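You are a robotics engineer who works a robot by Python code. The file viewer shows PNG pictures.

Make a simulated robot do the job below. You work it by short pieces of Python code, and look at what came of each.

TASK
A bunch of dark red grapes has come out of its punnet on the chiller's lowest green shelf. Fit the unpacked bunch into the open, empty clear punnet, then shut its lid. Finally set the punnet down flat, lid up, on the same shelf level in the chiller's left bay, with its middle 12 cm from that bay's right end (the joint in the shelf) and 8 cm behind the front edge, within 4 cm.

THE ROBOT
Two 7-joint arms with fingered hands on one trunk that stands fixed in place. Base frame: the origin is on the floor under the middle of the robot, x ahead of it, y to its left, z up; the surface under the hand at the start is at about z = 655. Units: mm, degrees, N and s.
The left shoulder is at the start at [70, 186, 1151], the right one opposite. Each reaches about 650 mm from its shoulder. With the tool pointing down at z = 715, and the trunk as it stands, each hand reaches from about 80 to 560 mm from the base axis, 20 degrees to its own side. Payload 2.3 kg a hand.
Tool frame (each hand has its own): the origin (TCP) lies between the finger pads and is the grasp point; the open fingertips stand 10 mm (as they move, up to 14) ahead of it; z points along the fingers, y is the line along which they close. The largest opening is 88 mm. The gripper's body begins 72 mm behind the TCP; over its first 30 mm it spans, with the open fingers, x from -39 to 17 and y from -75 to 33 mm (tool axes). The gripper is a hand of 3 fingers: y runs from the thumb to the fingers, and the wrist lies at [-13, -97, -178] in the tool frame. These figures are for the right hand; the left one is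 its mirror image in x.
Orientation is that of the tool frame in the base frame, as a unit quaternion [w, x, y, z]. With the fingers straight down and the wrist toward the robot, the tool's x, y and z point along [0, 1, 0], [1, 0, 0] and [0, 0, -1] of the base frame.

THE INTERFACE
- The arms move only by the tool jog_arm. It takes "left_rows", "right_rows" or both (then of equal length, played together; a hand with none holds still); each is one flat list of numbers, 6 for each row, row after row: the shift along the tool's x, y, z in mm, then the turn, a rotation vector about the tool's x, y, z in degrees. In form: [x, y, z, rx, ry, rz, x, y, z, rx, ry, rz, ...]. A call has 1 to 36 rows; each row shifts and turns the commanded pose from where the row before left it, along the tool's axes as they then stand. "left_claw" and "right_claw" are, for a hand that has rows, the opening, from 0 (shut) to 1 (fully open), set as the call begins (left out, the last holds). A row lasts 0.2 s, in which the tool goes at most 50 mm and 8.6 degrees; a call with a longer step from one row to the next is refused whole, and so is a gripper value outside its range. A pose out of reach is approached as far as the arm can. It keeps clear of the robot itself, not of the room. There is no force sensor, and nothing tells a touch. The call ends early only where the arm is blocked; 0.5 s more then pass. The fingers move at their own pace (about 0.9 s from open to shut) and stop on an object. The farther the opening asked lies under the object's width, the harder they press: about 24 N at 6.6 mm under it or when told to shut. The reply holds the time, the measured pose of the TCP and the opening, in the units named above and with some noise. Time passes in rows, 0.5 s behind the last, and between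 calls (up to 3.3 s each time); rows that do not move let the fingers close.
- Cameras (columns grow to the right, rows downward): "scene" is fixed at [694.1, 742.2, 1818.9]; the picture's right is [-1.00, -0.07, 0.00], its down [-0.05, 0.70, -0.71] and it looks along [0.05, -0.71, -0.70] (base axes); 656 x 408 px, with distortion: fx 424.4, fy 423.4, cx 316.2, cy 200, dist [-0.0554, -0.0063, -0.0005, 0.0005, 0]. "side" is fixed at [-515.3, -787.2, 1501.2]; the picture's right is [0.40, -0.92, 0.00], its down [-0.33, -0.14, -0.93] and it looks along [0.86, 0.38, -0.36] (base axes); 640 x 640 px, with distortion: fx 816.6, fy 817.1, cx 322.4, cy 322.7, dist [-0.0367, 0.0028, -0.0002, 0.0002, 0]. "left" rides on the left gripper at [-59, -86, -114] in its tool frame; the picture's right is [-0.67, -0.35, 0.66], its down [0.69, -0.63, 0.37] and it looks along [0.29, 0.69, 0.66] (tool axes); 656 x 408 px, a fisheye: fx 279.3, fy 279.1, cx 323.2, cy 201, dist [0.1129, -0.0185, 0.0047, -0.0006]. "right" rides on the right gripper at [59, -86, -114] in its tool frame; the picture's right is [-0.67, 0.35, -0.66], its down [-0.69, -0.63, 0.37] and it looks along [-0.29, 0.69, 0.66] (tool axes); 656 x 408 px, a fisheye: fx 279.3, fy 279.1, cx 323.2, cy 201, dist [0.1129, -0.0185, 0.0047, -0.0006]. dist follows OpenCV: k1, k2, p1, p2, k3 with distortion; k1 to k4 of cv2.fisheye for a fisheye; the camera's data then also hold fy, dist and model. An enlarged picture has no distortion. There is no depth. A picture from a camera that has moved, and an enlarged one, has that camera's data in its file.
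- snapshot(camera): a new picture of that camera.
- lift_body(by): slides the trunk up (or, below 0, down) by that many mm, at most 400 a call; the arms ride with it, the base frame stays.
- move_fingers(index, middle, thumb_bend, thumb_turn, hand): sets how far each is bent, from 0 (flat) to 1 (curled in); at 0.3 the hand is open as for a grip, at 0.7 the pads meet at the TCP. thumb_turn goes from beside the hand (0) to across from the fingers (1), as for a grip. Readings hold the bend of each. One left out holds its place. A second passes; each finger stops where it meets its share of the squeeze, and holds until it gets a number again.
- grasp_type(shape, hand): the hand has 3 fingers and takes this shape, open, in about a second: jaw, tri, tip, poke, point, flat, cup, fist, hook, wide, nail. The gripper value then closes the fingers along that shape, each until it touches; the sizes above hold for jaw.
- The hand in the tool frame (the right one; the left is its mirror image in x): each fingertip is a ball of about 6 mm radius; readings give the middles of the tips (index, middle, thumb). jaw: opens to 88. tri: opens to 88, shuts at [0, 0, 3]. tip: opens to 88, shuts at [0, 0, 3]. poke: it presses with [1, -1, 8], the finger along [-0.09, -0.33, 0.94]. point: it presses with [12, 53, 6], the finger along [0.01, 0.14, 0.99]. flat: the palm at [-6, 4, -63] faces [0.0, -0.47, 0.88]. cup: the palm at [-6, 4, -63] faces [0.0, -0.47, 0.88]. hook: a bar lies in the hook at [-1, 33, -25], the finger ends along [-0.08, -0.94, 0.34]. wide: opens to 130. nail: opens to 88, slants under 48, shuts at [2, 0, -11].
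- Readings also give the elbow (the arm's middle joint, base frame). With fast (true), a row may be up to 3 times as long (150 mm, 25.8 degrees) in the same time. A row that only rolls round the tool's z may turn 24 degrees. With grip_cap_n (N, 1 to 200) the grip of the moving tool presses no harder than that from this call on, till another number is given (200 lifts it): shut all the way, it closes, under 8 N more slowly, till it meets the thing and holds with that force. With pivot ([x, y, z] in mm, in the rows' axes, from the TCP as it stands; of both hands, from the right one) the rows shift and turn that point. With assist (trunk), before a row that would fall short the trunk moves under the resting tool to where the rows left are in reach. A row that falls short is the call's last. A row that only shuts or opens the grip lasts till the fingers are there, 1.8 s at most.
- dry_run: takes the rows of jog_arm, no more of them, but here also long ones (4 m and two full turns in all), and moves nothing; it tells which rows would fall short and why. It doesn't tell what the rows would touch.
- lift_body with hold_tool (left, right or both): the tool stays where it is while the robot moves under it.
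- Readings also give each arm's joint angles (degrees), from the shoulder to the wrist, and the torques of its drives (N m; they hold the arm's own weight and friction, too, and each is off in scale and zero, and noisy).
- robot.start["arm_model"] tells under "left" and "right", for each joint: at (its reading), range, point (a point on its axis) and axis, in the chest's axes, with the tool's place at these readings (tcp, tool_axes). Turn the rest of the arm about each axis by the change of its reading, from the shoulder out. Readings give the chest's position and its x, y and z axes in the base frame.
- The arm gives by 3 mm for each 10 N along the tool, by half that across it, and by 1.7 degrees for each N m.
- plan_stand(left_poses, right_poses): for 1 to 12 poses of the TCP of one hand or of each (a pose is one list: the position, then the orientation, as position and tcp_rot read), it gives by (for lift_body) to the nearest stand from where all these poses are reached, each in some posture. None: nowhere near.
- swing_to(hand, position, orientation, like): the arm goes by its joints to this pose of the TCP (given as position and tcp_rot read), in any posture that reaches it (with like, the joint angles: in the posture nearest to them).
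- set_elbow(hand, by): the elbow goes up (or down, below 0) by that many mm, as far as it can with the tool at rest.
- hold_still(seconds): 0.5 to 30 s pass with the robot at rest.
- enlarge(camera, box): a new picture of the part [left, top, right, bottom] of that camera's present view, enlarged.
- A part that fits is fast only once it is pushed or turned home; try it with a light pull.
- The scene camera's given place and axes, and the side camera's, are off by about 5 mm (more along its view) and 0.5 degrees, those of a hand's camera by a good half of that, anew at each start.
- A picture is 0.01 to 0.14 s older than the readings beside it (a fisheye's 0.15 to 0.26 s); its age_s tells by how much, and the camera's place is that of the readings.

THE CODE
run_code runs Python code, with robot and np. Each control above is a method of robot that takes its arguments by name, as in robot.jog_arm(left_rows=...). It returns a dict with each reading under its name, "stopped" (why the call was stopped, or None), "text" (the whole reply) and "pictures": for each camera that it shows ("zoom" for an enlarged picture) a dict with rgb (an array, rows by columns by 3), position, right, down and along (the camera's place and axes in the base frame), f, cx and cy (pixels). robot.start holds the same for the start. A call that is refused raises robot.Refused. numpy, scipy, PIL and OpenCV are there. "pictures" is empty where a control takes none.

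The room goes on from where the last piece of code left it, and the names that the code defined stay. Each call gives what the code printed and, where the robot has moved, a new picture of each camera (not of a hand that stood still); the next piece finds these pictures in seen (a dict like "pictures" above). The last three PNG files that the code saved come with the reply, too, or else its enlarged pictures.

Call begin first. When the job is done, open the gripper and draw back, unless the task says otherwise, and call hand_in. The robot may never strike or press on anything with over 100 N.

Request:
begin()

```text
The code runs in /workdir/runs/start0.
t: 0.0
left_position: [324.1, -55.2, 1189.1]
left_tcp_rot: [0.0, 0.706, 0.708, -0.001]
left_gripper_width: 87.7
left_shape: jaw
left_bend: [0.3, 0.3, 0.3, 0.97]
left_fingertips: [[-4.9, 48.6, 2.1], [9.1, 50.6, 3.2], [-0.7, -49.8, 1.1]]
left_joint angles: [147.5, 1.8, 86.6, 88.0, 110.6, 88.1, -94.6]
left_joint torques: [4.2, 3.02, 1.63, -1.75, -0.26, 0.0, 0.02]
left_elbow: [196.4, 171.5, 1342.4]
right_position: [159.8, -456.6, 1198.3]
right_tcp_rot: [0.0, 0.707, 0.708, 0.0]
right_gripper_width: 87.8
right_shape: jaw
right_bend: [0.3, 0.3, 0.3, 0.97]
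right_fingertips: [[5.7, 48.0, 1.7], [-9.1, 50.5, 2.9], [0.6, -49.7, 1.0]]
right_joint angles: [163.4, 14.1, -108.5, 83.6, -124.6, 100.3, 73.0]
right_joint torques: [0.87, -4.14, -1.03, -1.89, 0.4, 0.12, -0.04]
right_elbow: [127.6, -261.7, 1359.7]
trunk travel left (down, up): [-709.0, 131.0]
chest position: [3.2, -3.7, 1151.5]
chest axes: [[1.0, 0.0, -0.0024], [0.0, 1.0, 0.003], [0.0024, -0.003, 1.0]]
at 0 s; pictures: scene, right, left, side
```

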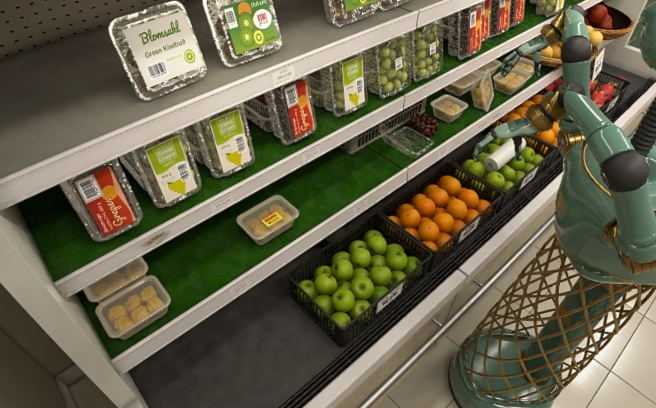

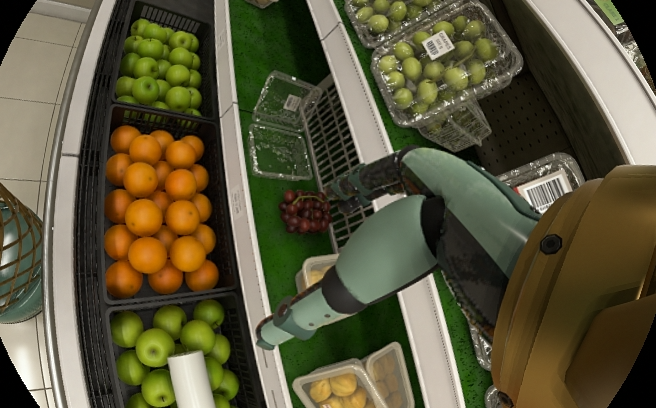

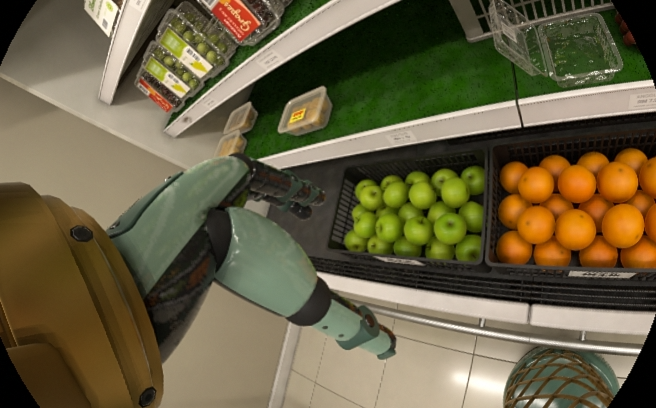

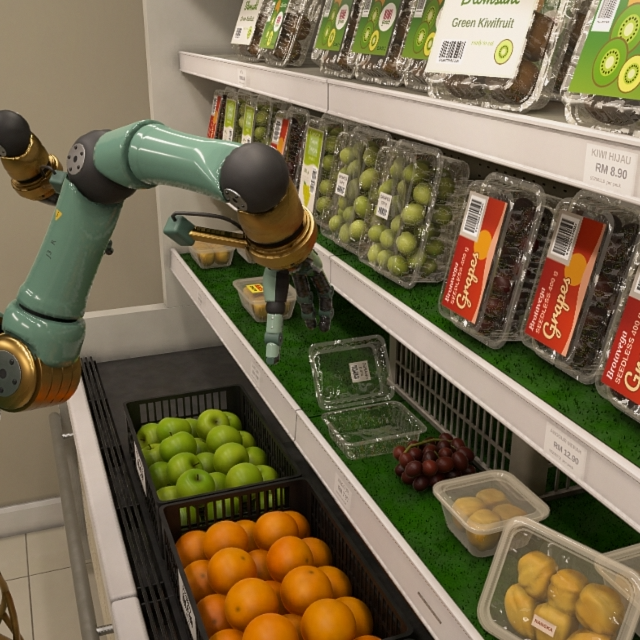

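```python
import numpy as np, cv2
from PIL import Image
print(robot.start.keys())
for k,p in robot.start['pictures'].items():
    print(k,{a:(b if a!='rgb' else b.shape) for a,b in p.items()})
print(robot.start['arm_model'])
r=robot.enlarge(camera='side',box=[280,310,560,560]); Image.fromarray(r['pictures']['zoom']['rgb']).save('a.png'); z1=r['pictures']['zoom']
print({a:(b if a!='rgb' else b.shape) for a,b in z1.items()})
r=robot.enlarge(camera='scene',box=[330,70,490,190]); Image.fromarray(r['pictures']['zoom']['rgb']).save('b.png'); z2=r['pictures']['zoom']
r=robot.enlarge(camera='right',box=[200,50,400,270]); Image.fromarray(r['pictures']['zoom']['rgb']).save('c.png'); z3=r['pictures']['zoom']
```

```text
dict_keys(['stopped', 'text', 't', 'left_position', 'left_tcp_rot', 'left_gripper_width', 'left_shape', 'left_bend', 'left_fingertips', 'left_joint angles', 'left_joint torques', 'left_elbow', 'right_position', 'right_tcp_rot', 'right_gripper_width', 'right_shape', 'right_bend', 'right_fingertips', 'right_joint angles', 'right_joint torques', 'right_elbow', 'trunk travel left (down, up)', 'chest position', 'chest axes', 'pictures', 'arm_model'])
scene {'position': array([ 694.1,  742.2, 1818.9]), 'right': array([-0.9978, -0.0658,  0.    ]), 'down': array([-0.0462,  0.7013, -0.7114]), 'along': array([ 0.0468, -0.7099, -0.7028]), 'f': 424.4, 'cx': 316.2, 'cy': 200.0, 'fy': 423.4, 'dist': array([-0.0554, -0.0063, -0.0005,  0.0005,  0.    ]), 'model': 'radial', 'age_s': 0.111, 'rgb': (408, 656, 3)}
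right {'position': array([  75.3, -397.2, 1312.4]), 'right': array([ 0.3491, -0.6689,  0.6563]), 'down': array([-0.6295, -0.6862, -0.3645]), 'along': array([ 0.6942, -0.286 , -0.6606]), 'f': 279.3, 'cx': 323.2, 'cy': 201.0, 'fy': 279.1, 'dist': array([ 0.1129, -0.0185,  0.0047, -0.0006]), 'model': 'fisheye', 'age_s': 0.257, 'rgb': (408, 656, 3)}
left {'position': array([ 240. , -113.1, 1304. ]), 'right': array([-0.3495, -0.6699, -0.6551]), 'down': array([-0.6308,  0.6852, -0.3641]), 'along': array([ 0.6928,  0.2861, -0.6619]), 'f': 279.3, 'cx': 323.2, 'cy': 201.0, 'fy': 279.1, 'dist': array([ 0.1129, -0.0185,  0.0047, -0.0006]), 'model': 'fisheye', 'age_s': 0.172, 'rgb': (408, 656, 3)}
side {'position': array([-515.3, -787.2, 1501.2]), 'right': array([ 0.4016, -0.9158,  0.    ]), 'down': array([-0.3265, -0.1432, -0.9343]), 'along': array([ 0.8556,  0.3752, -0.3565]), 'f': 816.6, 'cx': 322.4, 'cy': 322.7, 'fy': 817.1, 'dist': array([-0.0367,  0.0028, -0.0002,  0.0002,  0.    ]), 'model': 'radial', 'age_s': 0.134, 'rgb': (640, 640, 3)}
{'left': {'at': [147.53, 1.78, 86.6, 87.96, 110.61, 88.08, -94.6], 'range': [[-66.0, 170.0], [-23.0, 147.0], [-147.0, 147.0], [2.0, 144.0], [-164.0, 164.0], [-115.0, 115.0], [-172.0, 172.0]], 'point': [[67.2, 135.6, -0.5], [67.2, 189.4, -0.7], [103.9, 191.7, 57.3], [191.0, 174.1, 192.5], [209.1, 108.3, 213.8], [221.4, -34.7, 217.7], [254.6, -34.9, 173.9]], 'axis': [[0.0, -1.0, 0.003], [-0.845, 0.0016, 0.5347], [-0.5345, -0.0335, -0.8445], [0.8425, 0.0577, -0.5355], [-0.0857, 0.9959, -0.0274], [0.7943, 0.0849, 0.6015], [-0.604, 0.0036, 0.797]], 'slides': [False, False, False, False, False, False, False], 'tcp': [318.7, -48.2, 40.2], 'tool_axes': [[-0.0015, 1.0, -0.0056], [1.0, 0.0016, 0.0027], [0.0027, -0.0056, -1.0]]}, 'right': {'at': [163.43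, 14.1, -108.5, 83.62, -124.57, 100.33, 72.98], 'range': [[-66.0, 170.0], [-23.0, 147.0], [-147.0, 147.0], [2.0, 144.0], [-164.0, 164.0], [-115.0, 115.0], [-172.0, 172.0]], 'point': [[67.2, -128.8, 0.3], [67.2, -182.5, 0.4], [86.0, -199.0, 64.3], [121.4, -258.8, 210.5], [105.9, -325.6, 230.4], [57.5, -460.7, 226.9], [90.8, -461.0, 183.1]], 'axis': [[0.0, -1.0, 0.003], [0.9592, -0.0008, -0.2828], [0.2743, -0.2408, 0.931], [0.8878, -0.3087, -0.3414], [-0.3369, -0.9412, -0.0248], [0.762, -0.288, 0.58], [0.6045, -0.0048, -0.7966]], 'slides': [False, False, False, False, False, False, False], 'tcp': [155.0, -449.1, 49.3], 'tool_axes': [[-0.001, 1.0, -0.0067], [1.0, 0.001, 0.0033], [0.0033, -0.0067, -1.0]]}}
{'position': array([-515.3, -787.2, 1501.2]), 'right': array([ 0.4016, -0.9158,  0.    ]), 'down': array([-0.3265, -0.1432, -0.9343]), 'along': array([ 0.8556,  0.3752, -0.3565]), 'f': 1855.5, 'cx': 96.7, 'cy': 63.3, 'age_s': 0.134, 'rgb': (640, 640, 3)}
at 0 s; pictures: a.png, b.png, c.png
```

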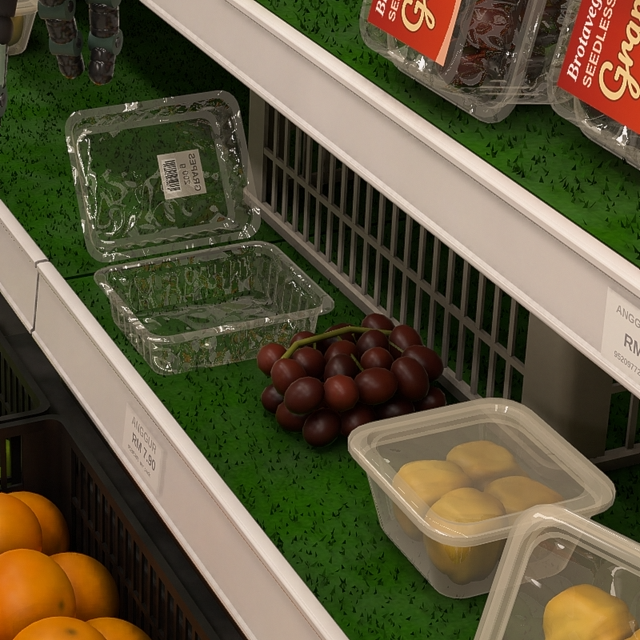

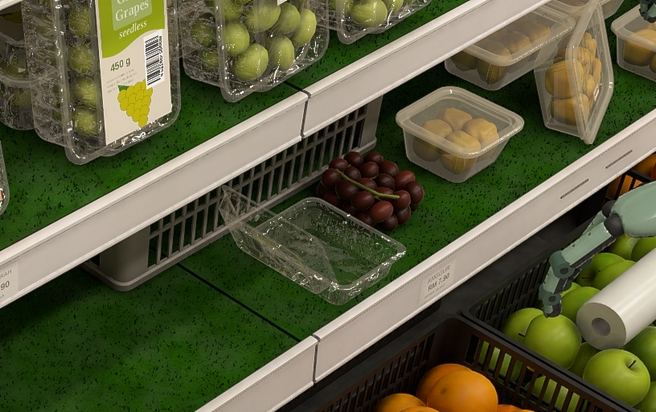

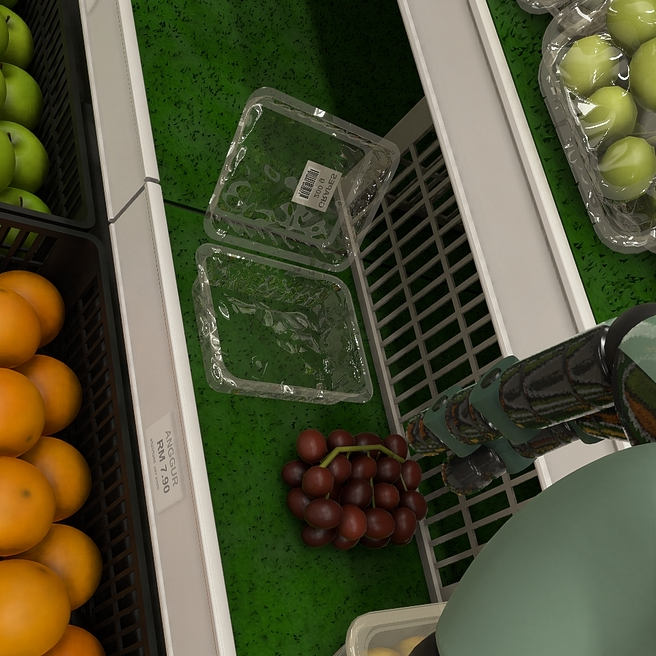

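```python
from scipy.spatial.transform import Rotation as Rot
def ray(p,u,v):
    f=p['f']; fy=p.get('fy',f)
    K=np.array([[f,0,p['cx']],[0,fy,p['cy']],[0,0,1.]])
    pt=np.array([[[u,v]]],float)
    m=p.get('model')
    if m=='fisheye': xy=cv2.fisheye.undistortPoints(pt,K,np.array(p['dist']))[0,0]
    elif m=='radial': xy=cv2.undistortPoints(pt,K,np.array(p['dist']))[0,0]
    else: xy=np.array([(u-p['cx'])/f,(v-p['cy'])/fy])
    d=xy[0]*np.array(p['right'])+xy[1]*np.array(p['down'])+np.array(p['along'])
    return np.array(p['position'],float),d/np.linalg.norm(d)
def proj(p,X):
    X=np.atleast_2d(np.array(X,float))-np.array(p['position'])
    c=np.stack([X@np.array(p['right']),X@np.array(p['down']),X@np.array(p['along'])],1)
    f=p['f']; fy=p.get('fy',f)
    K=np.array([[f,0,p['cx']],[0,fy,p['cy']],[0,0,1.]])
    m=p.get('model')
    if m=='fisheye': return cv2.fisheye.projectPoints(c[None],np.zeros(3),np.zeros(3),K,np.array(p['dist']))[0][0]
    elif m=='radial': return cv2.projectPoints(c,np.zeros(3),np.zeros(3),K,np.array(p['dist']))[0][:,0]
    return np.stack([f*c[:,0]/c[:,2]+p['cx'],fy*c[:,1]/c[:,2]+p['cy']],1)
def tri(*obs):
    A=np.zeros((3,3));b=np.zeros(3);R=[]
    for p,u,v in obs:
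        o,d=ray(p,u,v);M=np.eye(3)-np.outer(d,d);A+=M;b+=M@o;R.append((o,M))
    X=np.linalg.solve(A,b)
    return X.round(1),[round(float(np.linalg.norm(M@(X-o))),1) for o,M in R]
def onz(p,u,v,z):
    o,d=ray(p,u,v);return (o+d*(z-o[2])/d[2]).round(1)
def zoom(cam,box,name):
    r=robot.enlarge(camera=cam,box=box);z=r['pictures']['zoom'];Image.fromarray(z['rgb']).save(name);return z
z4=zoom('left',[460,0,656,140],'a.png')
print(tri((z1,37,263),(z2,318,338),(z3,146,180)))
print('lid corner',tri((z1,232,93),(z2,222,187),(z3,398,148)))
print('stem end',tri((z1,283,357),(z2,398,197),(z3,322,465)))
print('stem end2',tri((z1,390,332),(z2,335,170),(z3,405,460)))
z5=zoom('side',[290,320,450,480],'b.png')
z6=zoom('scene',[365,100,455,170],'c.png')
```

```text
(array([ 471.7, -305.7,  943.3]), [5.4, 1.9, 4.9])
lid corner (array([ 569.3, -402.5, 1043.6]), [6.9, 3.1, 6.1])
stem end (array([ 378.2, -505.6,  968. ]), [5.7, 3.5, 5.6])
stem end2 (array([ 436.8, -553.7,  965.8]), [4.8, 3.0, 5.3])
at 0 s; pictures: a.png, b.png, c.png
```

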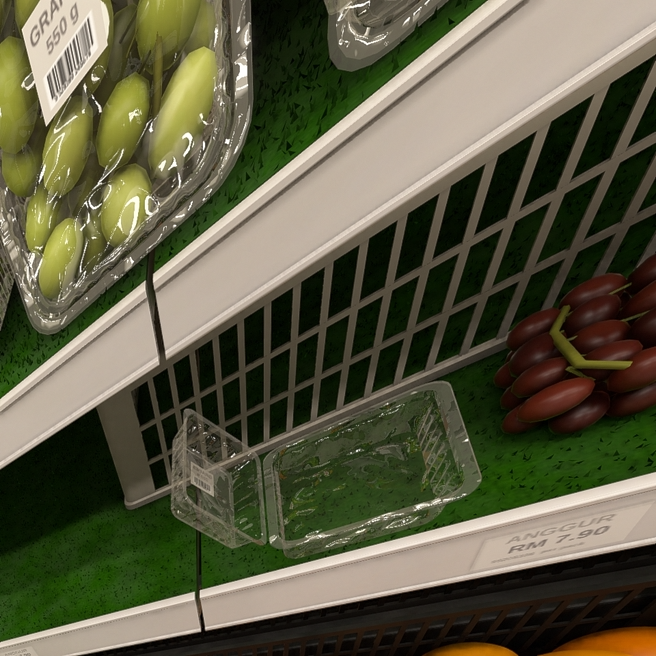

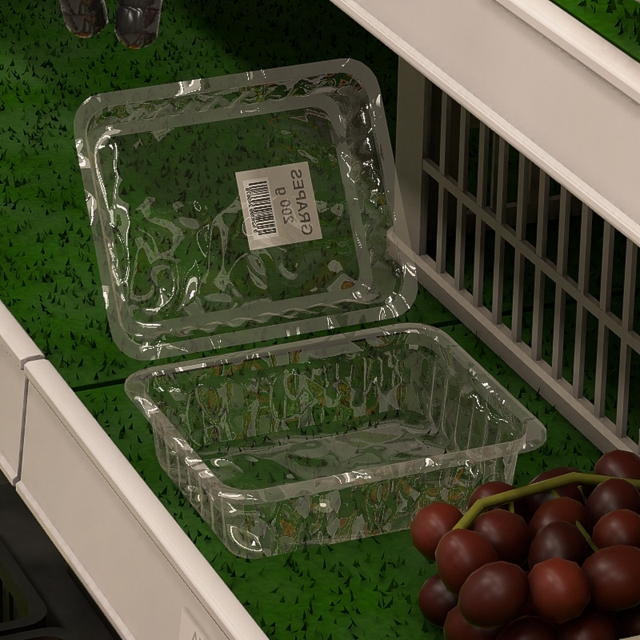

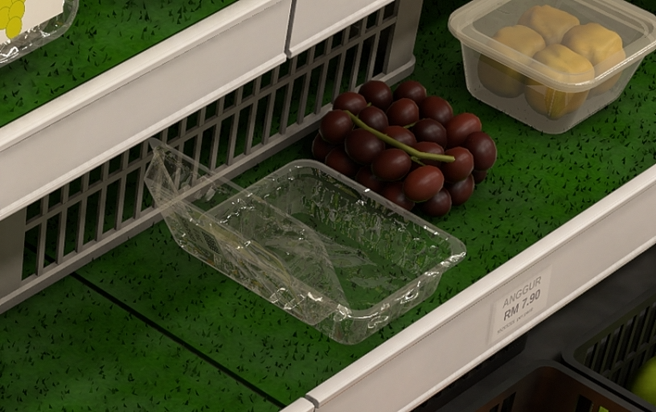

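```python
S=robot.start['pictures']
print('joint top', tri((z5,24,361),(z6,308,396),(z3,146,180),(z4,197,592)))
print('joint top hands', tri((z3,146,180),(z4,197,592)))
print('joint bottom', tri((z1,33,331),(z2,314,381),(z3,110,221),(z4,202,631)))
print('upper joint top', tri((z2,308,93),(z4,152,262)))
print('upper joint bot', tri((z2,302,137),(z4,163,360)))
print('rim corners')
print(' front-left', tri((z5,127,380),(z6,358,318),(z3,197,247),(z4,283,550)))
print(' front-right', tri((z5,228,503),(z6,466,250),(z3,210,392),(z4,480,490)))
print(' back-right', tri((z5,546,435),(z6,300,160),(z3,370,401),(z4,446,382)))
print(' back-left', tri((z5,425,325),(z3,347,280),(z4,266,455)))
print(' lid front top', tri((z5,78,100),(z3,260,90),(z4,173,515)))
print(' lid back top', tri((z5,370,62),(z3,398,148),(z4,187,410),(z6,152,140)))
print('stem', tri((z3,322,465),(z4,630,365),(z6,454,159)))
for c in S: Image.fromarray(S[c]['rgb']).resize((S[c]['rgb'].shape[1]*2,S[c]['rgb'].shape[0]*2),Image.LANCZOS).save(c+'.png')
```

```text
joint top (array([ 474.7, -304.8,  942.8]), [5.1, 3.5, 4.2, 2.7])
joint top hands (array([ 473.6, -301. ,  944. ]), [0.4, 0.4])
joint bottom (array([ 469.9, -300. ,  891.2]), [7.9, 4.0, 3.9, 6.6])
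upper joint top (array([ 511.2, -340.8, 1181.2]), [0.3, 0.3])
upper joint bot (array([ 509.7, -338.2, 1135.2]), [4.3, 4.3])
rim corners
 front-left (array([ 444.8, -358. ,  957.4]), [6.6, 2.9, 4.7, 6.8])
 front-right (array([ 376.1, -425.9,  955.7]), [6.2, 3.9, 5.4, 4.0])
 back-right (array([ 463.7, -510.7,  956.8]), [5.5, 2.6, 4.1, 6.5])
 back-left (array([ 540.4, -442.4,  953. ]), [3.2, 5.4, 5.3])
 lid front top (array([ 502.9, -315.6, 1032.1]), [6.3, 3.3, 9.5])
 lid back top (array([ 569.1, -401.9, 1042.4]), [8.6, 6.1, 5.6, 4.0])
stem (array([ 375.8, -497.7,  970.9]), [2.9, 4.7, 2.2])
at 0 s; pictures: right.png, left.png, side.png
```

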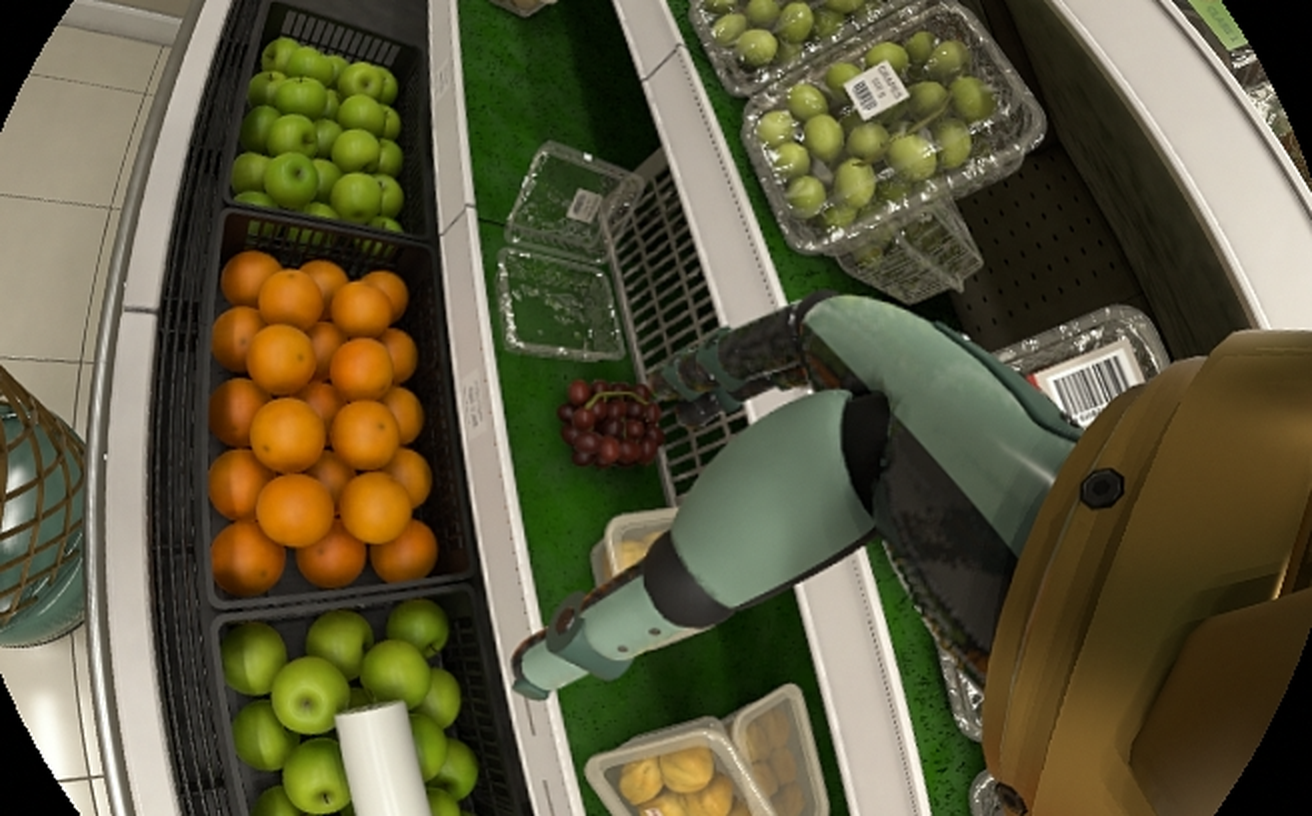

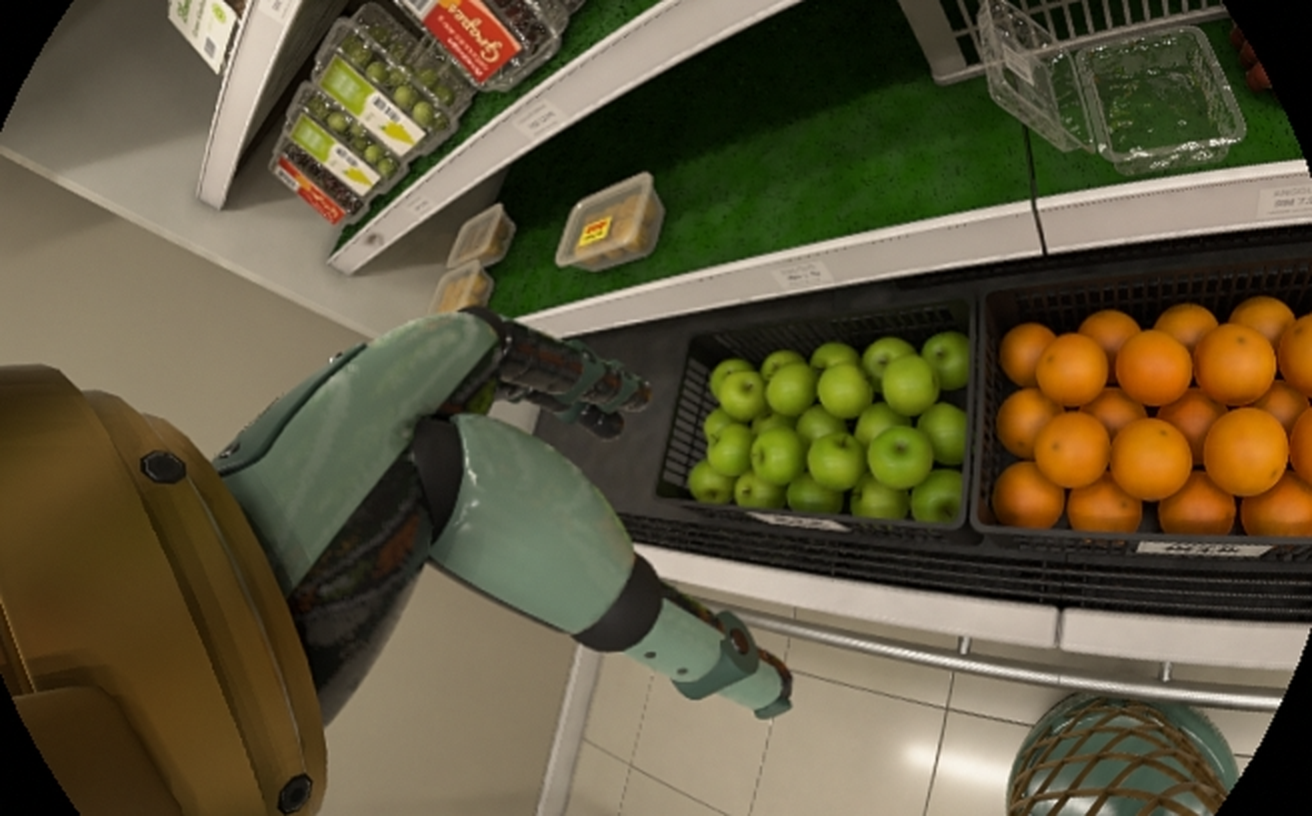

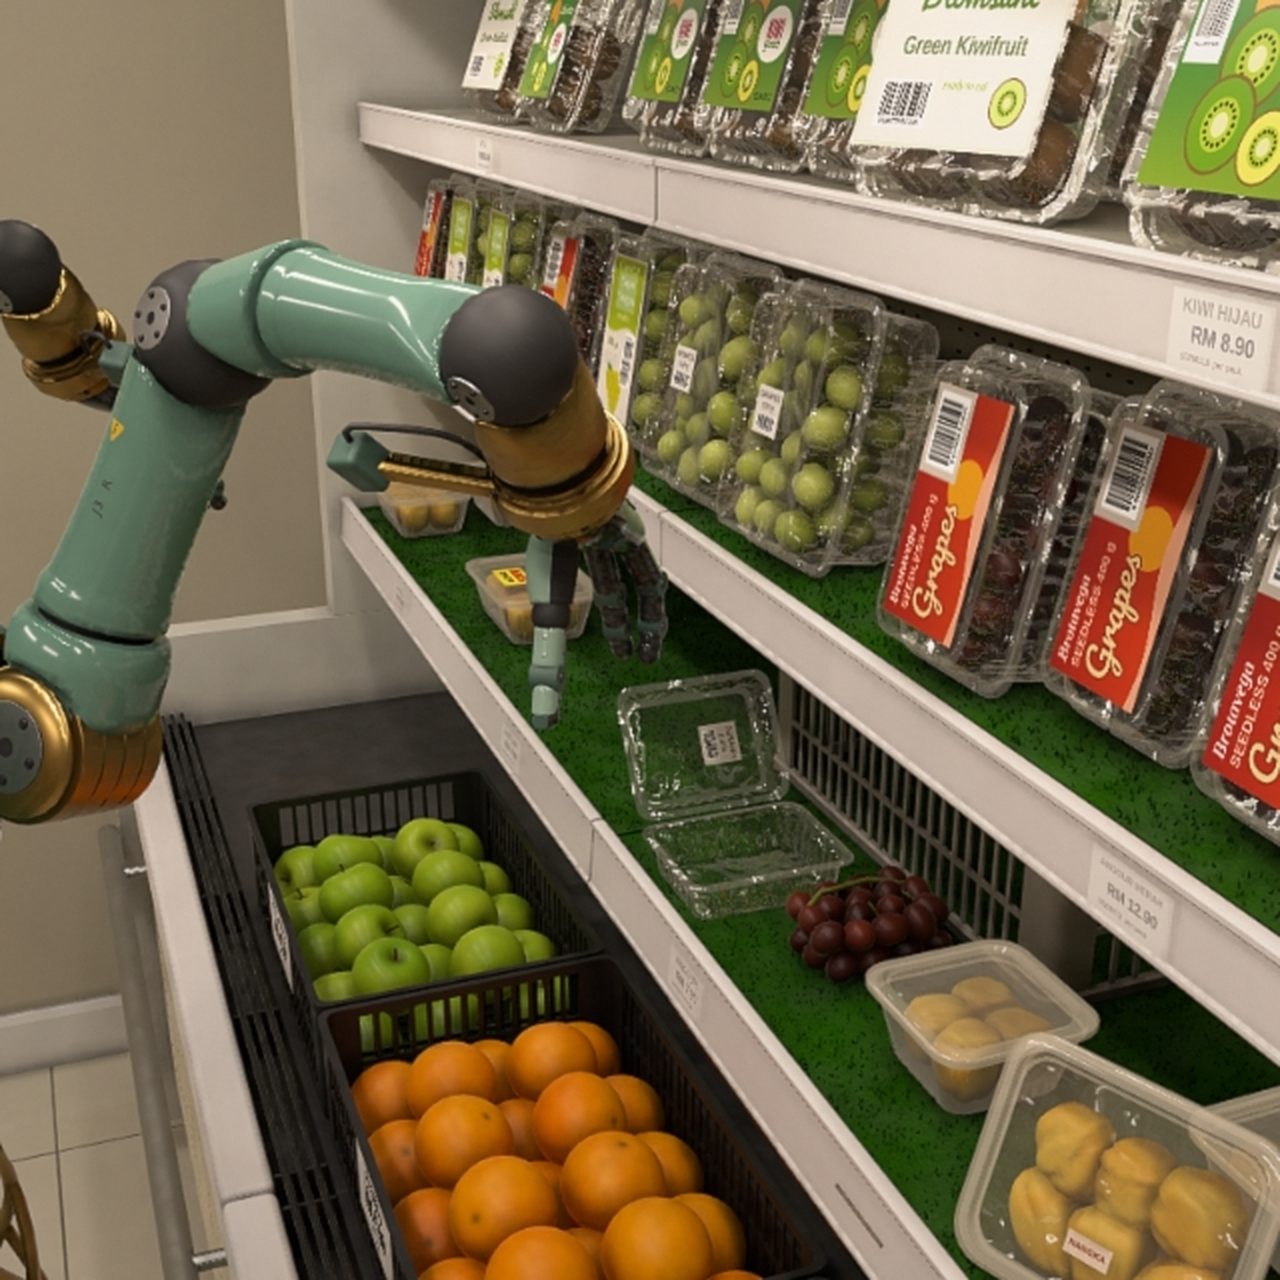

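```python
for nm,p,pts in [('side',S['side'],[(343/2,498/2),(594/2,821/2),(955/2,1275/2)]),('left',S['left'],[(1031/2,200/2),(520/2,320/2),(1290/2,160/2)]),('right',S['right'],[(470/2,205/2),(455/2,10/2),(570/2,800/2)]),('scene',S['scene'],[(112,361),(407,167)])]:
    print(nm,[onz(p,u,v,943.5) for u,v in pts])
print('upper')
print(tri((S['right'],681/2,44/2),(z4,152,262)), tri((S['right'],643/2,80/2),(z4,163,360)))
print(tri((S['right'],681/2,44/2),(z4,152,262),(S['side'],662/2,512/2),(z2,308,93)), tri((S['right'],643/2,80/2),(z4,163,360),(S['side'],660/2,567/2),(z2,302,137)))
print('floor joint',tri((z4,199,533),(z3,165,202)))
for z in (915,920,925,930): print(z,[onz(p,u,v,z) for p,u,v in [(z3,165,202),(z3,203,213),(z4,199,533),(z4,198,590),(z5,78,389),(z5,125,380),(z5,465,323),(z6,72,273),(z6,280,405)]])
```

```text
side [array([1146.4,  355.7,  943.5]), array([ 470.9, -313.3,  943.5]), array([ 109.7, -675.1,  943.5])]
left [array([ 476.5, -301.4,  943.5]), array([924.4, 153.5, 943.5]), array([ 348.1, -431.1,  943.5])]
right [array([ 478.3, -302.1,  943.5]), array([707.8, -75.9, 943.5]), array([ 119.9, -654.7,  943.5])]
scene [array([1159.3,  381.2,  943.5]), array([ 472.8, -311.2,  943.5])]
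upper
(array([ 509.8, -339.6, 1180.3]), [1.1, 1.1]) (array([ 511.5, -337.4, 1133.5]), [2.9, 2.9])
(array([ 512.7, -343.9, 1178.4]), [4.8, 2.0, 6.0, 2.5]) (array([ 512.3, -341.7, 1134.3]), [4.1, 5.8, 6.3, 4.1])
floor joint (array([ 479.2, -325.1,  967.9]), [23.3, 23.3])
915 [array([ 502.7, -312.3,  915. ]), array([ 524. , -333.3,  915. ]), array([ 550.3, -377. ,  915. ]), array([ 494. , -318.7,  915. ]), array([ 507.8, -316.8,  915. ]), array([ 522. , -330.5,  915. ]), array([ 622.6, -436. ,  915. ]), array([ 597.5, -448.9,  915. ]), array([ 482.5, -334.3,  915. ])]
920 [array([ 497.3, -313.4,  920. ]), array([ 518.3, -334.1,  920. ]), array([ 546.3, -373.6,  920. ]), array([ 490.7, -316.1,  920. ]), array([ 499.1, -320.8,  920. ]), array([ 513.2, -334.4,  920. ]), array([ 612.9, -439. ,  920. ]), array([ 598.1, -442.3,  920. ]), array([ 483.6, -328.4,  920. ])]
925 [array([ 491.9, -314.4,  925. ]), array([ 512.7, -334.9,  925. ]), array([ 542.4, -370.2,  925. ]), array([ 487.4, -313.4,  925. ]), array([ 490.3, -324.9,  925. ]), array([ 504.3, -338.2,  925. ]), array([ 603.2, -442. ,  925. ]), array([ 598.6, -435.7,  925. ]), array([ 484.8, -322.4,  925. ])]
930 [array([ 486.5, -315.5,  930. ]), array([ 507.1, -335.7,  930. ]), array([ 538.4, -366.8,  930. ]), array([ 484.2, -310.8,  930. ]), array([ 481.6, -328.9,  930. ]), array([ 495.5, -342.1,  930. ]), array([ 593.5, -445. ,  930. ]), array([ 599.1, -429.1,  930. ]), array([ 486. , -316.5,  930. ])]
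at 0 s; pictures: none, as the robot has not moved
```

```python
s2=np.sqrt(.5)
J=np.array([475.,-302.,0]); U=np.array([s2,-s2,0]); V=np.array([s2,s2,0]); Z=np.array([0,0,1.])
RS=np.stack([U,V,Z],1)
def B(u,v=None,z=None):
    p=np.array(u,float) if v is None else np.array([u,v,z],float)
    return J+RS@p
def Sh(X): return ((np.array(X,float)-J)@RS).round(1)
def q2R(q): return Rot.from_quat([q[1],q[2],q[3],q[0]]).as_matrix()
def R2q(R):
    q=Rot.from_matrix(R).as_quat(); return [float(q[3]),float(q[0]),float(q[1]),float(q[2])]
last=robot.start
AM=robot.start['arm_model']
def fk(hand,q,st=None):
    st=st or last
    m=AM[hand]; R=np.eye(3); t=np.zeros(3); pts=[]
    for i in range(7):
        p=np.array(m['point'][i]); a=np.array(m['axis'][i]); a=a/np.linalg.norm(a)
        pts.append(R@p+t)
        Ri=Rot.from_rotvec(a*np.radians(q[i]-m['at'][i])).as_matrix()
        t=R@(p-Ri@p)+t; R=R@Ri
    tcp=R@np.array(m['tcp'])+t; Rt=R@np.array(m['tool_axes']).T
    C=np.array(st['chest axes']).T; c=np.array(st['chest position'])
    return C@tcp+c, C@Rt, [C@p+c for p in pts]
from scipy.optimize import least_squares
def ik(hand,P,R,q0,st=None,w=0.02):
    rg=np.array(AM[hand]['range']); q0=np.clip(q0,rg[:,0]+2.1,rg[:,1]-2.1)
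    def f(q):
        p,r,_=fk(hand,q,st)
        return np.r_[p-P,200*Rot.from_matrix(r@R.T).as_rotvec(),w*(q-q0)]
    s=least_squares(f,q0,bounds=(rg[:,0]+2,rg[:,1]-2))
    return s.x.round(1),round(float(np.linalg.norm(s.fun[:6])),1)
def ori(a,yaw=0,roll=0,side=1):
    # z tilted a deg from straight down into the shelf; y along side*V; then yaw about vertical
    a=np.radians(a); z=np.sin(a)*U-np.cos(a)*Z; y=side*V; x=np.cross(y,z)
    R=np.stack([x,y,z],1)
    return Rot.from_rotvec(np.radians(yaw)*Z).as_matrix()@R@Rot.from_rotvec([np.radians(roll),0,0]).as_matrix()
print(fk('right',last['right_joint angles'])[0], [Sh(p) for p in fk('right',last['right_joint angles'])[2]])
rng=np.random.default_rng(0)
rg=np.array(AM['right']['range'])
for side in (1,-1):
  for P in [(100,-225,950),(80,120,960)]:
    print('side',side,P)
    R=ori(50,side=side)
    for k in range(7):
        q0=np.array(last['right_joint angles']) if k==0 else rng.uniform(rg[:,0],rg[:,1])*0.7
        q,e=ik('right',B(P),R,q0)
        if e<3: print(q,e,'elbow',Sh(fk('right',q)[2][3]),'wrist',Sh(fk('right',q)[2][5]))
```

```text
[ 158.2412415  -453.05135138 1199.02737865] [array([-405.9, -166.2, 1151.3]), array([-368. , -204.2, 1151.2]), array([-342.7, -202.6, 1215. ]), array([-274.8, -219.9, 1360.9]), array([-238.5, -278. , 1380.7]), array([-177.1, -407.8, 1377. ]), array([-153.6, -384.5, 1333. ])]
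side 1 (100, -225, 950)
[113.7  38.5 -53.8  79.5 -64.5  74.1 -13.4] 0.0 elbow [-144.7 -203.  1206.1] wrist [ -28.  -321.7 1074.2]
[  35.3   28.6 -111.7   79.5   32.5   95.7   53.5] 0.0 elbow [-194.4 -212.1 1000.6] wrist [ -28.1 -321.9 1074.2]
[  -2.7  106.7  135.1   79.6 -134.7   25.    -3. ] 0.1 elbow [-196.5 -349.3 1200.6] wrist [ -28.3 -321.9 1073.8]
[  86.   100.1   73.1   79.5  -28.5  -21.7 -129.2] 0.0 elbow [-219.3 -379.6 1145.8] wrist [ -27.9 -321.5 1074.2]
[  47.5   25.2 -102.6   79.5   17.   100.9   42.3] 0.0 elbow [-179.3 -182.1 1021.6] wrist [ -28.1 -321.7 1074.1]
[130.6  49.1 -44.7  79.5 -82.   57.5 -18.8] 0.0 elbow [-156.8 -252.7 1228.3] wrist [ -27.9 -321.6 1074.2]
[  67.1   99.6   87.5   79.5  -16.1  -20.4 -138.2] 0.1 elbow [-216.1 -376.8 1156.3] wrist [ -28.1 -321.9 1074.2]
side 1 (80, 120, 960)
[ 87.5 -20.2 -75.6  63.6 -34.8  42.2  39.4] 0.0 elbow [-252.1   -6.2 1135.9] wrist [ -48.3   23.5 1084.1]
[110.9  15.2   7.2  63.7 -17.1  11.  -62.5] 0.0 elbow [-175.4  -92.5 1208.9] wrist [ -48.1   23.1 1084.3]
[ 1.111e+02  1.090e+01 -1.000e-01  6.370e+01 -3.000e+01  1.290e+01
 -4.210e+01] 0.0 elbow [-183.3  -80.8 1210.6] wrist [ -48.3   23.3 1083.8]
[ 105.9   28.    32.5   63.6   32.5   13.4 -136.2] 0.0 elbow [-154.7 -127.3 1189.5] wrist [ -48.1   23.4 1084.5]
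[111.   14.2   5.4  63.7 159.2 -11.4 122.9] 0.1 elbow [-177.2  -89.8 1209.5] wrist [ -48.    23.  1084.3]
[ 1.111e+02  1.110e+01  1.000e-01  6.370e+01  1.501e+02 -1.280e+01
  1.375e+02] 0.1 elbow [-182.9  -81.4 1210.6] wrist [ -48.    23.  1083.9]
side -1 (100, -225, 950)
[122.6  45.1   1.9  89.1  63.2  65.4  24.5] 0.1 elbow [-148.4 -213.2 1219.1] wrist [ -44.5 -128.4 1054.4]
[75.2 72.8 84.7 89.1 30.3 93.6 -1.6] 0.0 elbow [-157.4 -293.1 1126.3] wrist [ -44.6 -128.1 1054.4]
[ 87.3  -9.2 -69.2  89.   55.2 -12.4 104.4] 0.0 elbow [-217.1  -31.7 1132.3] wrist [ -44.4 -127.8 1054.7]
[116.2  61.   25.3  89.   49.4  80.2  14.3] 0.0 elbow [-147.5 -260.  1185.3] wrist [ -44.3 -127.9 1054.9]
[  61.8  -11.2 -102.    89.1  -84.    38.8  -91.2] 0.0 elbow [-239.6  -44.2 1047.4] wrist [ -44.5 -127.9 1054.9]
side -1 (80, 120, 960)
at 0 s; pictures: none, as the robot has not moved
```

```python
def pose(hand='right',st=None):
    st=st or last
    return np.array(st[hand+'_position'],float), q2R(st[hand+'_tcp_rot'])
def mkrows(P0,R0,way,step=30,rstep=6):
    rows=[]
    for P1,R1 in way:
        rv=Rot.from_matrix(R0.T@R1).as_rotvec()
        n=int(max(1,np.ceil(np.linalg.norm(P1-P0)/step),np.ceil(np.degrees(np.linalg.norm(rv))/rstep)))
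        Rc=R0
        for i in range(n):
            rows.append(np.r_[Rc.T@((P1-P0)/n),np.degrees(rv)/n]); Rc=Rc@Rot.from_rotvec(rv/n).as_matrix()
        P0,R0=P1,R1
    return rows
def show(hand='right'):
    P,R=pose(hand)
    print(hand,'t',last['t'],'stopped',last['stopped'],'S',Sh(P),'z',(RS.T@R[:,2]).round(3),'y',(RS.T@R[:,1]).round(3),'w',last[hand+'_gripper_width'])
    print('  q',last[hand+'_joint angles'],'elbow',Sh(last[hand+'_elbow']),'tq',last[hand+'_joint torques'],'chest',last['chest position'])
    print('  tips',[Sh(P+R@np.array(t)).tolist() for t in last[hand+'_fingertips']],'bend',last[hand+'_bend'])
def go(way,hand='right',step=30,rstep=6,claw=None,dry=False,quiet=False,**kw):
    global last
    P0,R0=pose(hand)
    rows=mkrows(P0,R0,[(B(p),r) for p,r in way],step,rstep)
    if dry:
        print(robot.dry_run(**{hand+'_rows':[float(x) for x in np.ravel(rows)]})['text']); return
    for i in range(0,len(rows),36):
        a={hand+'_rows':[float(x) for x in np.ravel(rows[i:i+36])]}
        if claw is not None: a[hand+'_claw']=claw
        last=robot.jog_arm(**a,**kw)
        if last['stopped']: print(last['text']); break
    if not quiet: show(hand)
    return last
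def rel(d,hand='right',n=1,claw=None,quiet=False,**kw):
    global last
    P0,R0=pose(hand); row=list(map(float,R0.T@RS@np.array(d,float)/n))+[0.,0.,0.]
    a={hand+'_rows':row*n}
    if claw is not None: a[hand+'_claw']=claw
    last=robot.jog_arm(**a,**kw)
    if last['stopped']: print(last['text'])
    if not quiet: show(hand)
def snap(cam): return robot.snapshot(camera=cam)['pictures'][cam]
def zat(cam,Ps,half,name,p=None):
    p=p or snap(cam); c=proj(p,B(Ps))[0]; h,w=p['rgb'].shape[:2]
    x0=int(np.clip(c[0]-half,0,w-2*half)); y0=int(np.clip(c[1]-half,0,h-2*half))
    return zoom(cam,[x0,y0,x0+2*half,y0+2*half],name)
show(); show('left')
P,R=pose()
go([((-70,-260,1110),ori(15,yaw=30))],dry=True)
go([((-70,-260,1110),ori(15,yaw=30))])
g1=zat('right',(110,-220,950),55,'a.png'); p1=zat('right',(80,-90,960),80,'b.png')
```

```text
right t 0.0 stopped None S [-113.6 -332.2 1198.3] z [ 0.  0. -1.] y [0.706 0.708 0.   ] w 87.8
  q [163.4, 14.1, -108.5, 83.6, -124.6, 100.3, 73.0] elbow [-274.1 -217.2 1359.7] tq [0.87, -4.14, -1.03, -1.89, 0.4, 0.12, -0.04] chest [3.2, -3.7, 1151.5]
  tips [[-83.7, -294.2, 1196.6], [-71.5, -302.9, 1195.4], [-149.1, -367.0, 1197.3]] bend [0.3, 0.3, 0.3, 0.97]
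left t 0.0 stopped None S [-281.2   67.8 1189.1] z [ 0.    -0.002 -1.   ] y [ 0.705  0.709 -0.001] w 87.7
  q [147.5, 1.8, 86.6, 88.0, 110.6, 88.1, -94.6] elbow [-531.8  137.8 1342.4] tq [4.2, 3.02, 1.63, -1.75, -0.26, 0.0, 0.02] chest [3.2, -3.7, 1151.5]
  tips [[-243.5, 98.8, 1186.9], [-252.0, 110.1, 1185.8], [-315.8, 32.0, 1188.1]] bend [0.3, 0.3, 0.3, 0.97]
every row is in reach
right fingertips at the last pose, as now bent (base frame): [[250.0, -387.0, 1106.0], [263.0, -389.0, 1109.0], [229.0, -483.0, 1109.0]]
right t 3.7 stopped None S [ -69.7 -259.9 1109.6] z [ 0.226  0.126 -0.966] y [-0.502  0.865 -0.004] w 87.8
  q [156.8, 27.0, -77.5, 76.9, -137.1, 103.5, 15.2] elbow [-225.8 -233.3 1323.5] tq [2.76, -5.21, -1.01, -1.57, 0.2, 0.26, -0.07] chest [3.6, -3.2, 1150.7]
  tips [[-98.1, -220.9, 1106.3], [-86.7, -211.4, 1108.9], [-45.0, -303.0, 1108.7]] bend [0.3, 0.3, 0.3, 0.97]
at 4 s; pictures: scene, right, side, a.png, b.png
```

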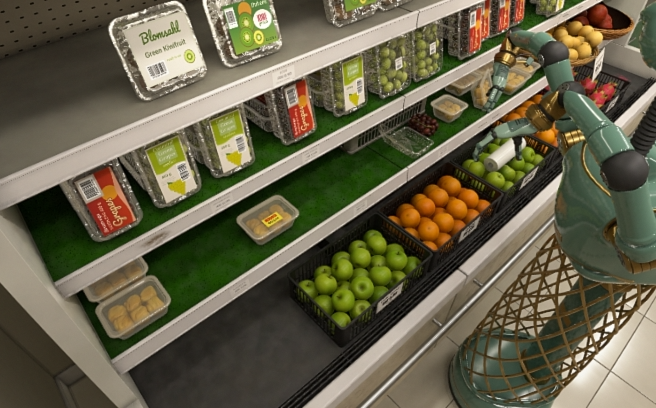

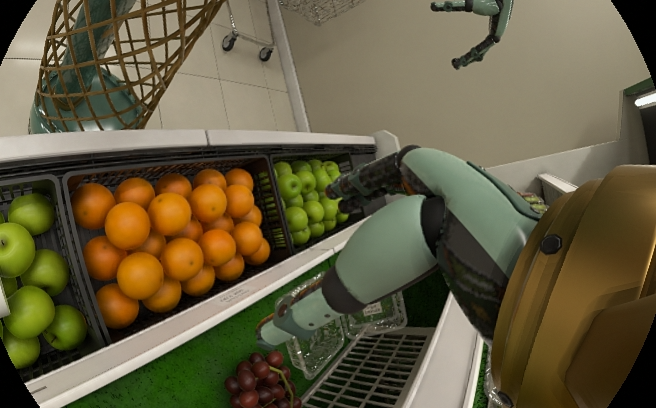

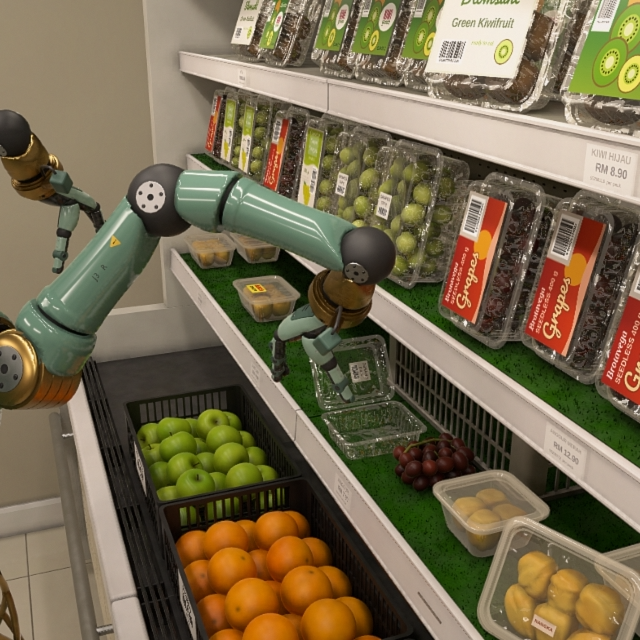

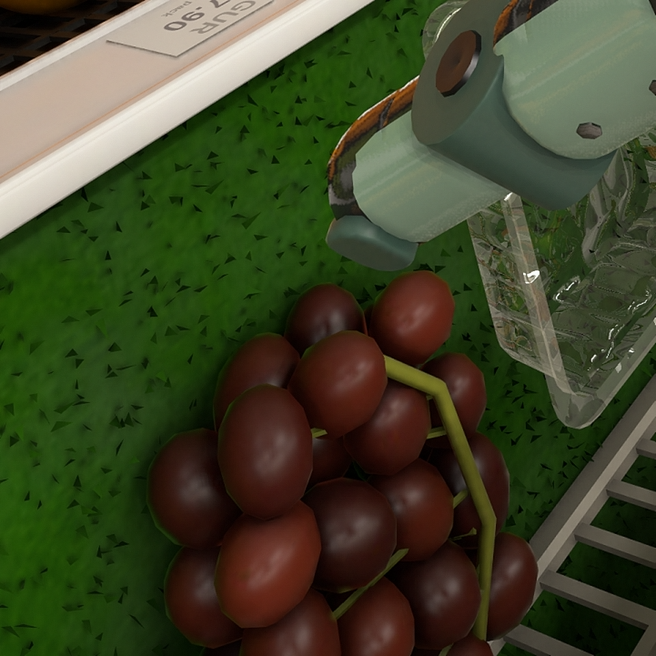

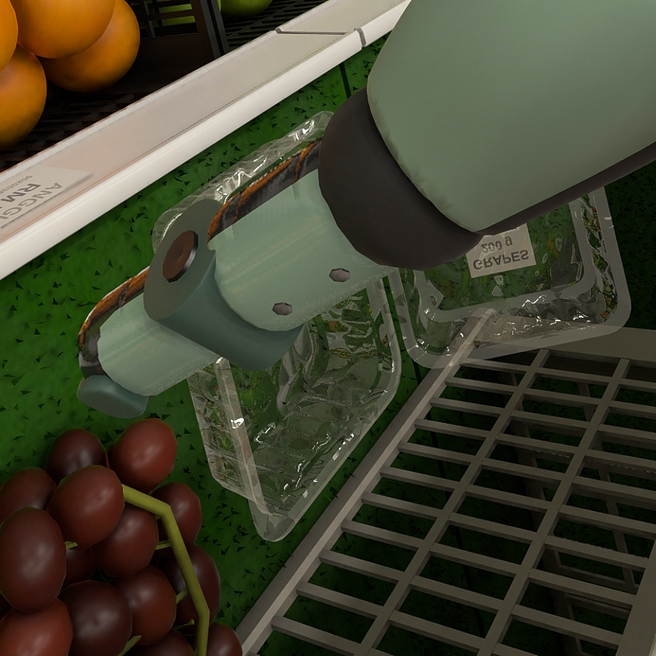

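```python
go([((-10,-260,1060),ori(25,yaw=-35))])
f2=snap('right')
g2=zat('right',(110,-220,950),55,'a.png',f2); p2=zat('right',(80,-80,970),90,'b.png',f2)
print(Sh(f2['position']))
```

```text
right t 6.4 stopped None S [ -12.4 -258.9 1060.3] z [ 0.343 -0.24  -0.908] y [0.579 0.815 0.004] w 87.8
  q [145.4, 9.1, -79.3, 115.8, -88.6, 62.0, 31.2] elbow [-234.2 -152.9 1332.5] tq [2.8, -3.54, -1.53, -1.55, 0.47, 0.11, -0.05] chest [5.2, -2.8, 1151.4]
  tips [[11.7, -217.2, 1056.6], [24.5, -223.3, 1061.7], [-41.3, -299.4, 1059.0]] bend [0.3, 0.3, 0.3, 0.97]
[-145.2 -269.5 1139. ]
at 6 s; pictures: scene, right, side, a.png, b.png
```

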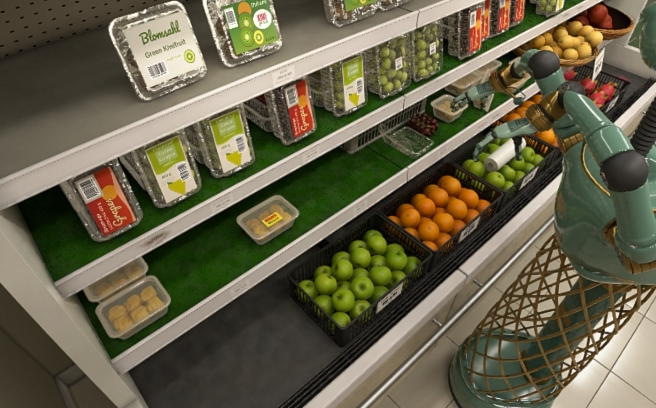

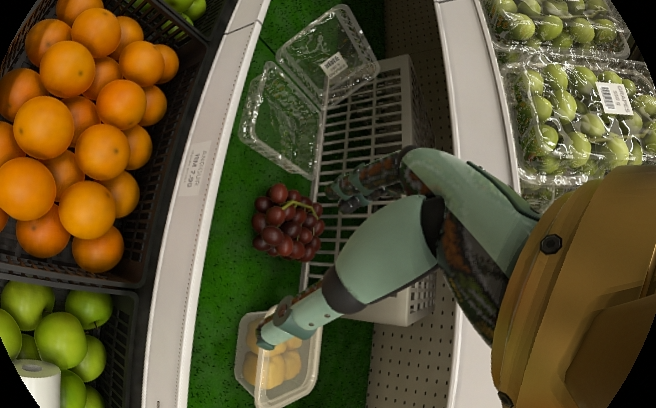

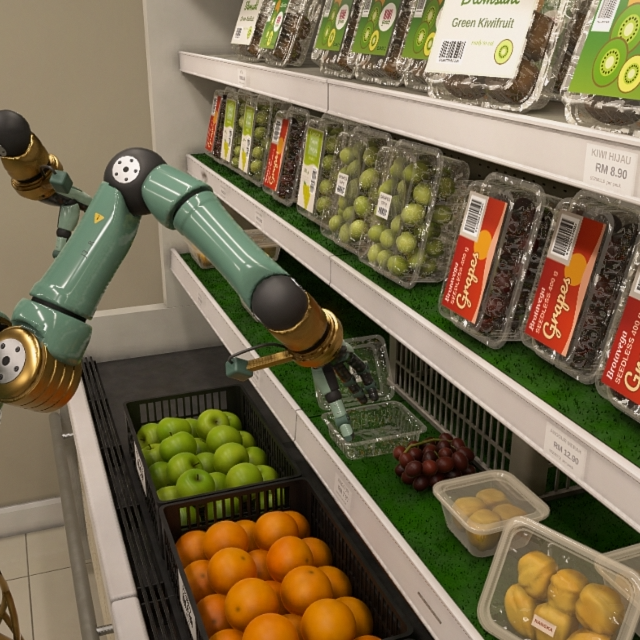

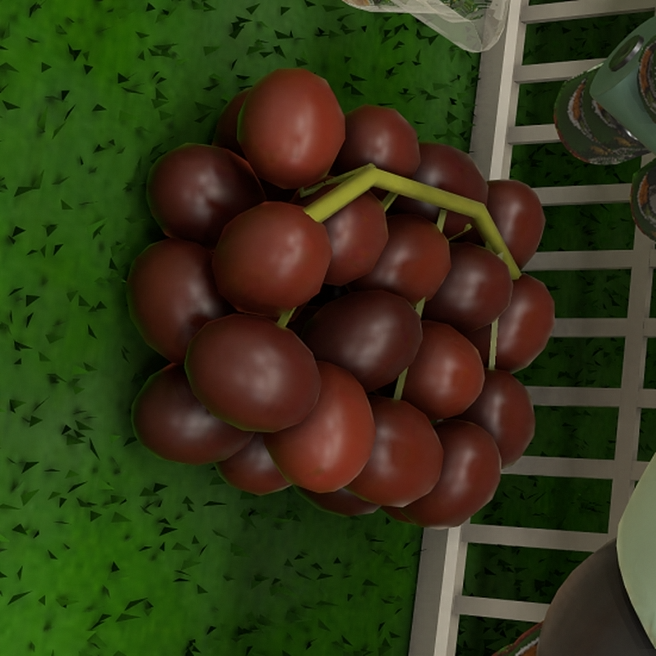

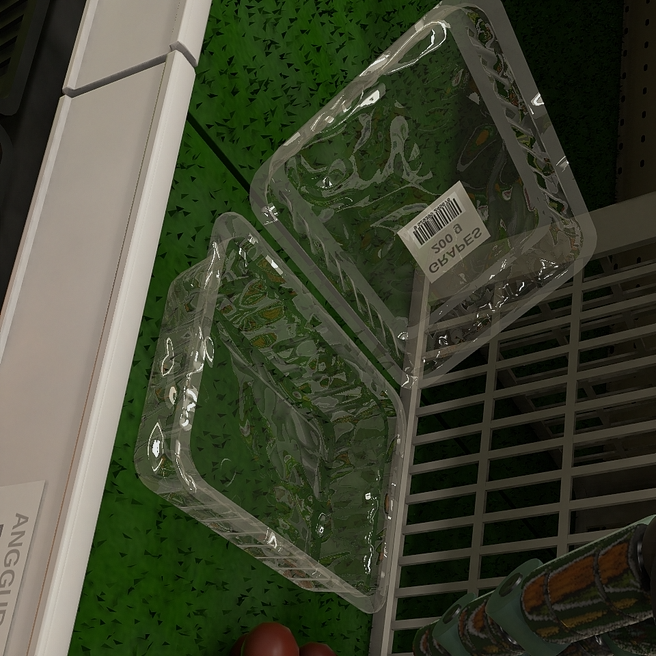

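```python
go([((30,-270,1050),ori(50,yaw=-10))])
f3=snap('right')
g3=zat('right',(110,-220,950),60,'a.png',f3); p3=zat('right',(80,-80,970),90,'b.png',f3)
print(Sh(f3['position']))
s3=zoom('side',[380,410,490,520],'c.png')
```

```text
right t 8.2 stopped None S [  32.2 -270.7 1050. ] z [ 0.756 -0.132 -0.641] y [ 0.166  0.986 -0.007] w 87.8
  q [148.1, 25.4, -76.2, 110.8, -77.8, 71.5, -17.2] elbow [-208.5 -211.1 1318.3] tq [2.73, -4.65, -1.21, -1.32, 0.43, 0.26, 0.0] chest [2.8, -4.7, 1150.8]
  tips [[37.9, -223.0, 1044.2], [48.6, -222.2, 1054.8], [24.4, -319.8, 1049.2]] bend [0.3, 0.3, 0.3, 0.97]
[-107.5 -333.2 1078.3]
at 8 s; pictures: scene, right, side, a.png, b.png, c.png
```

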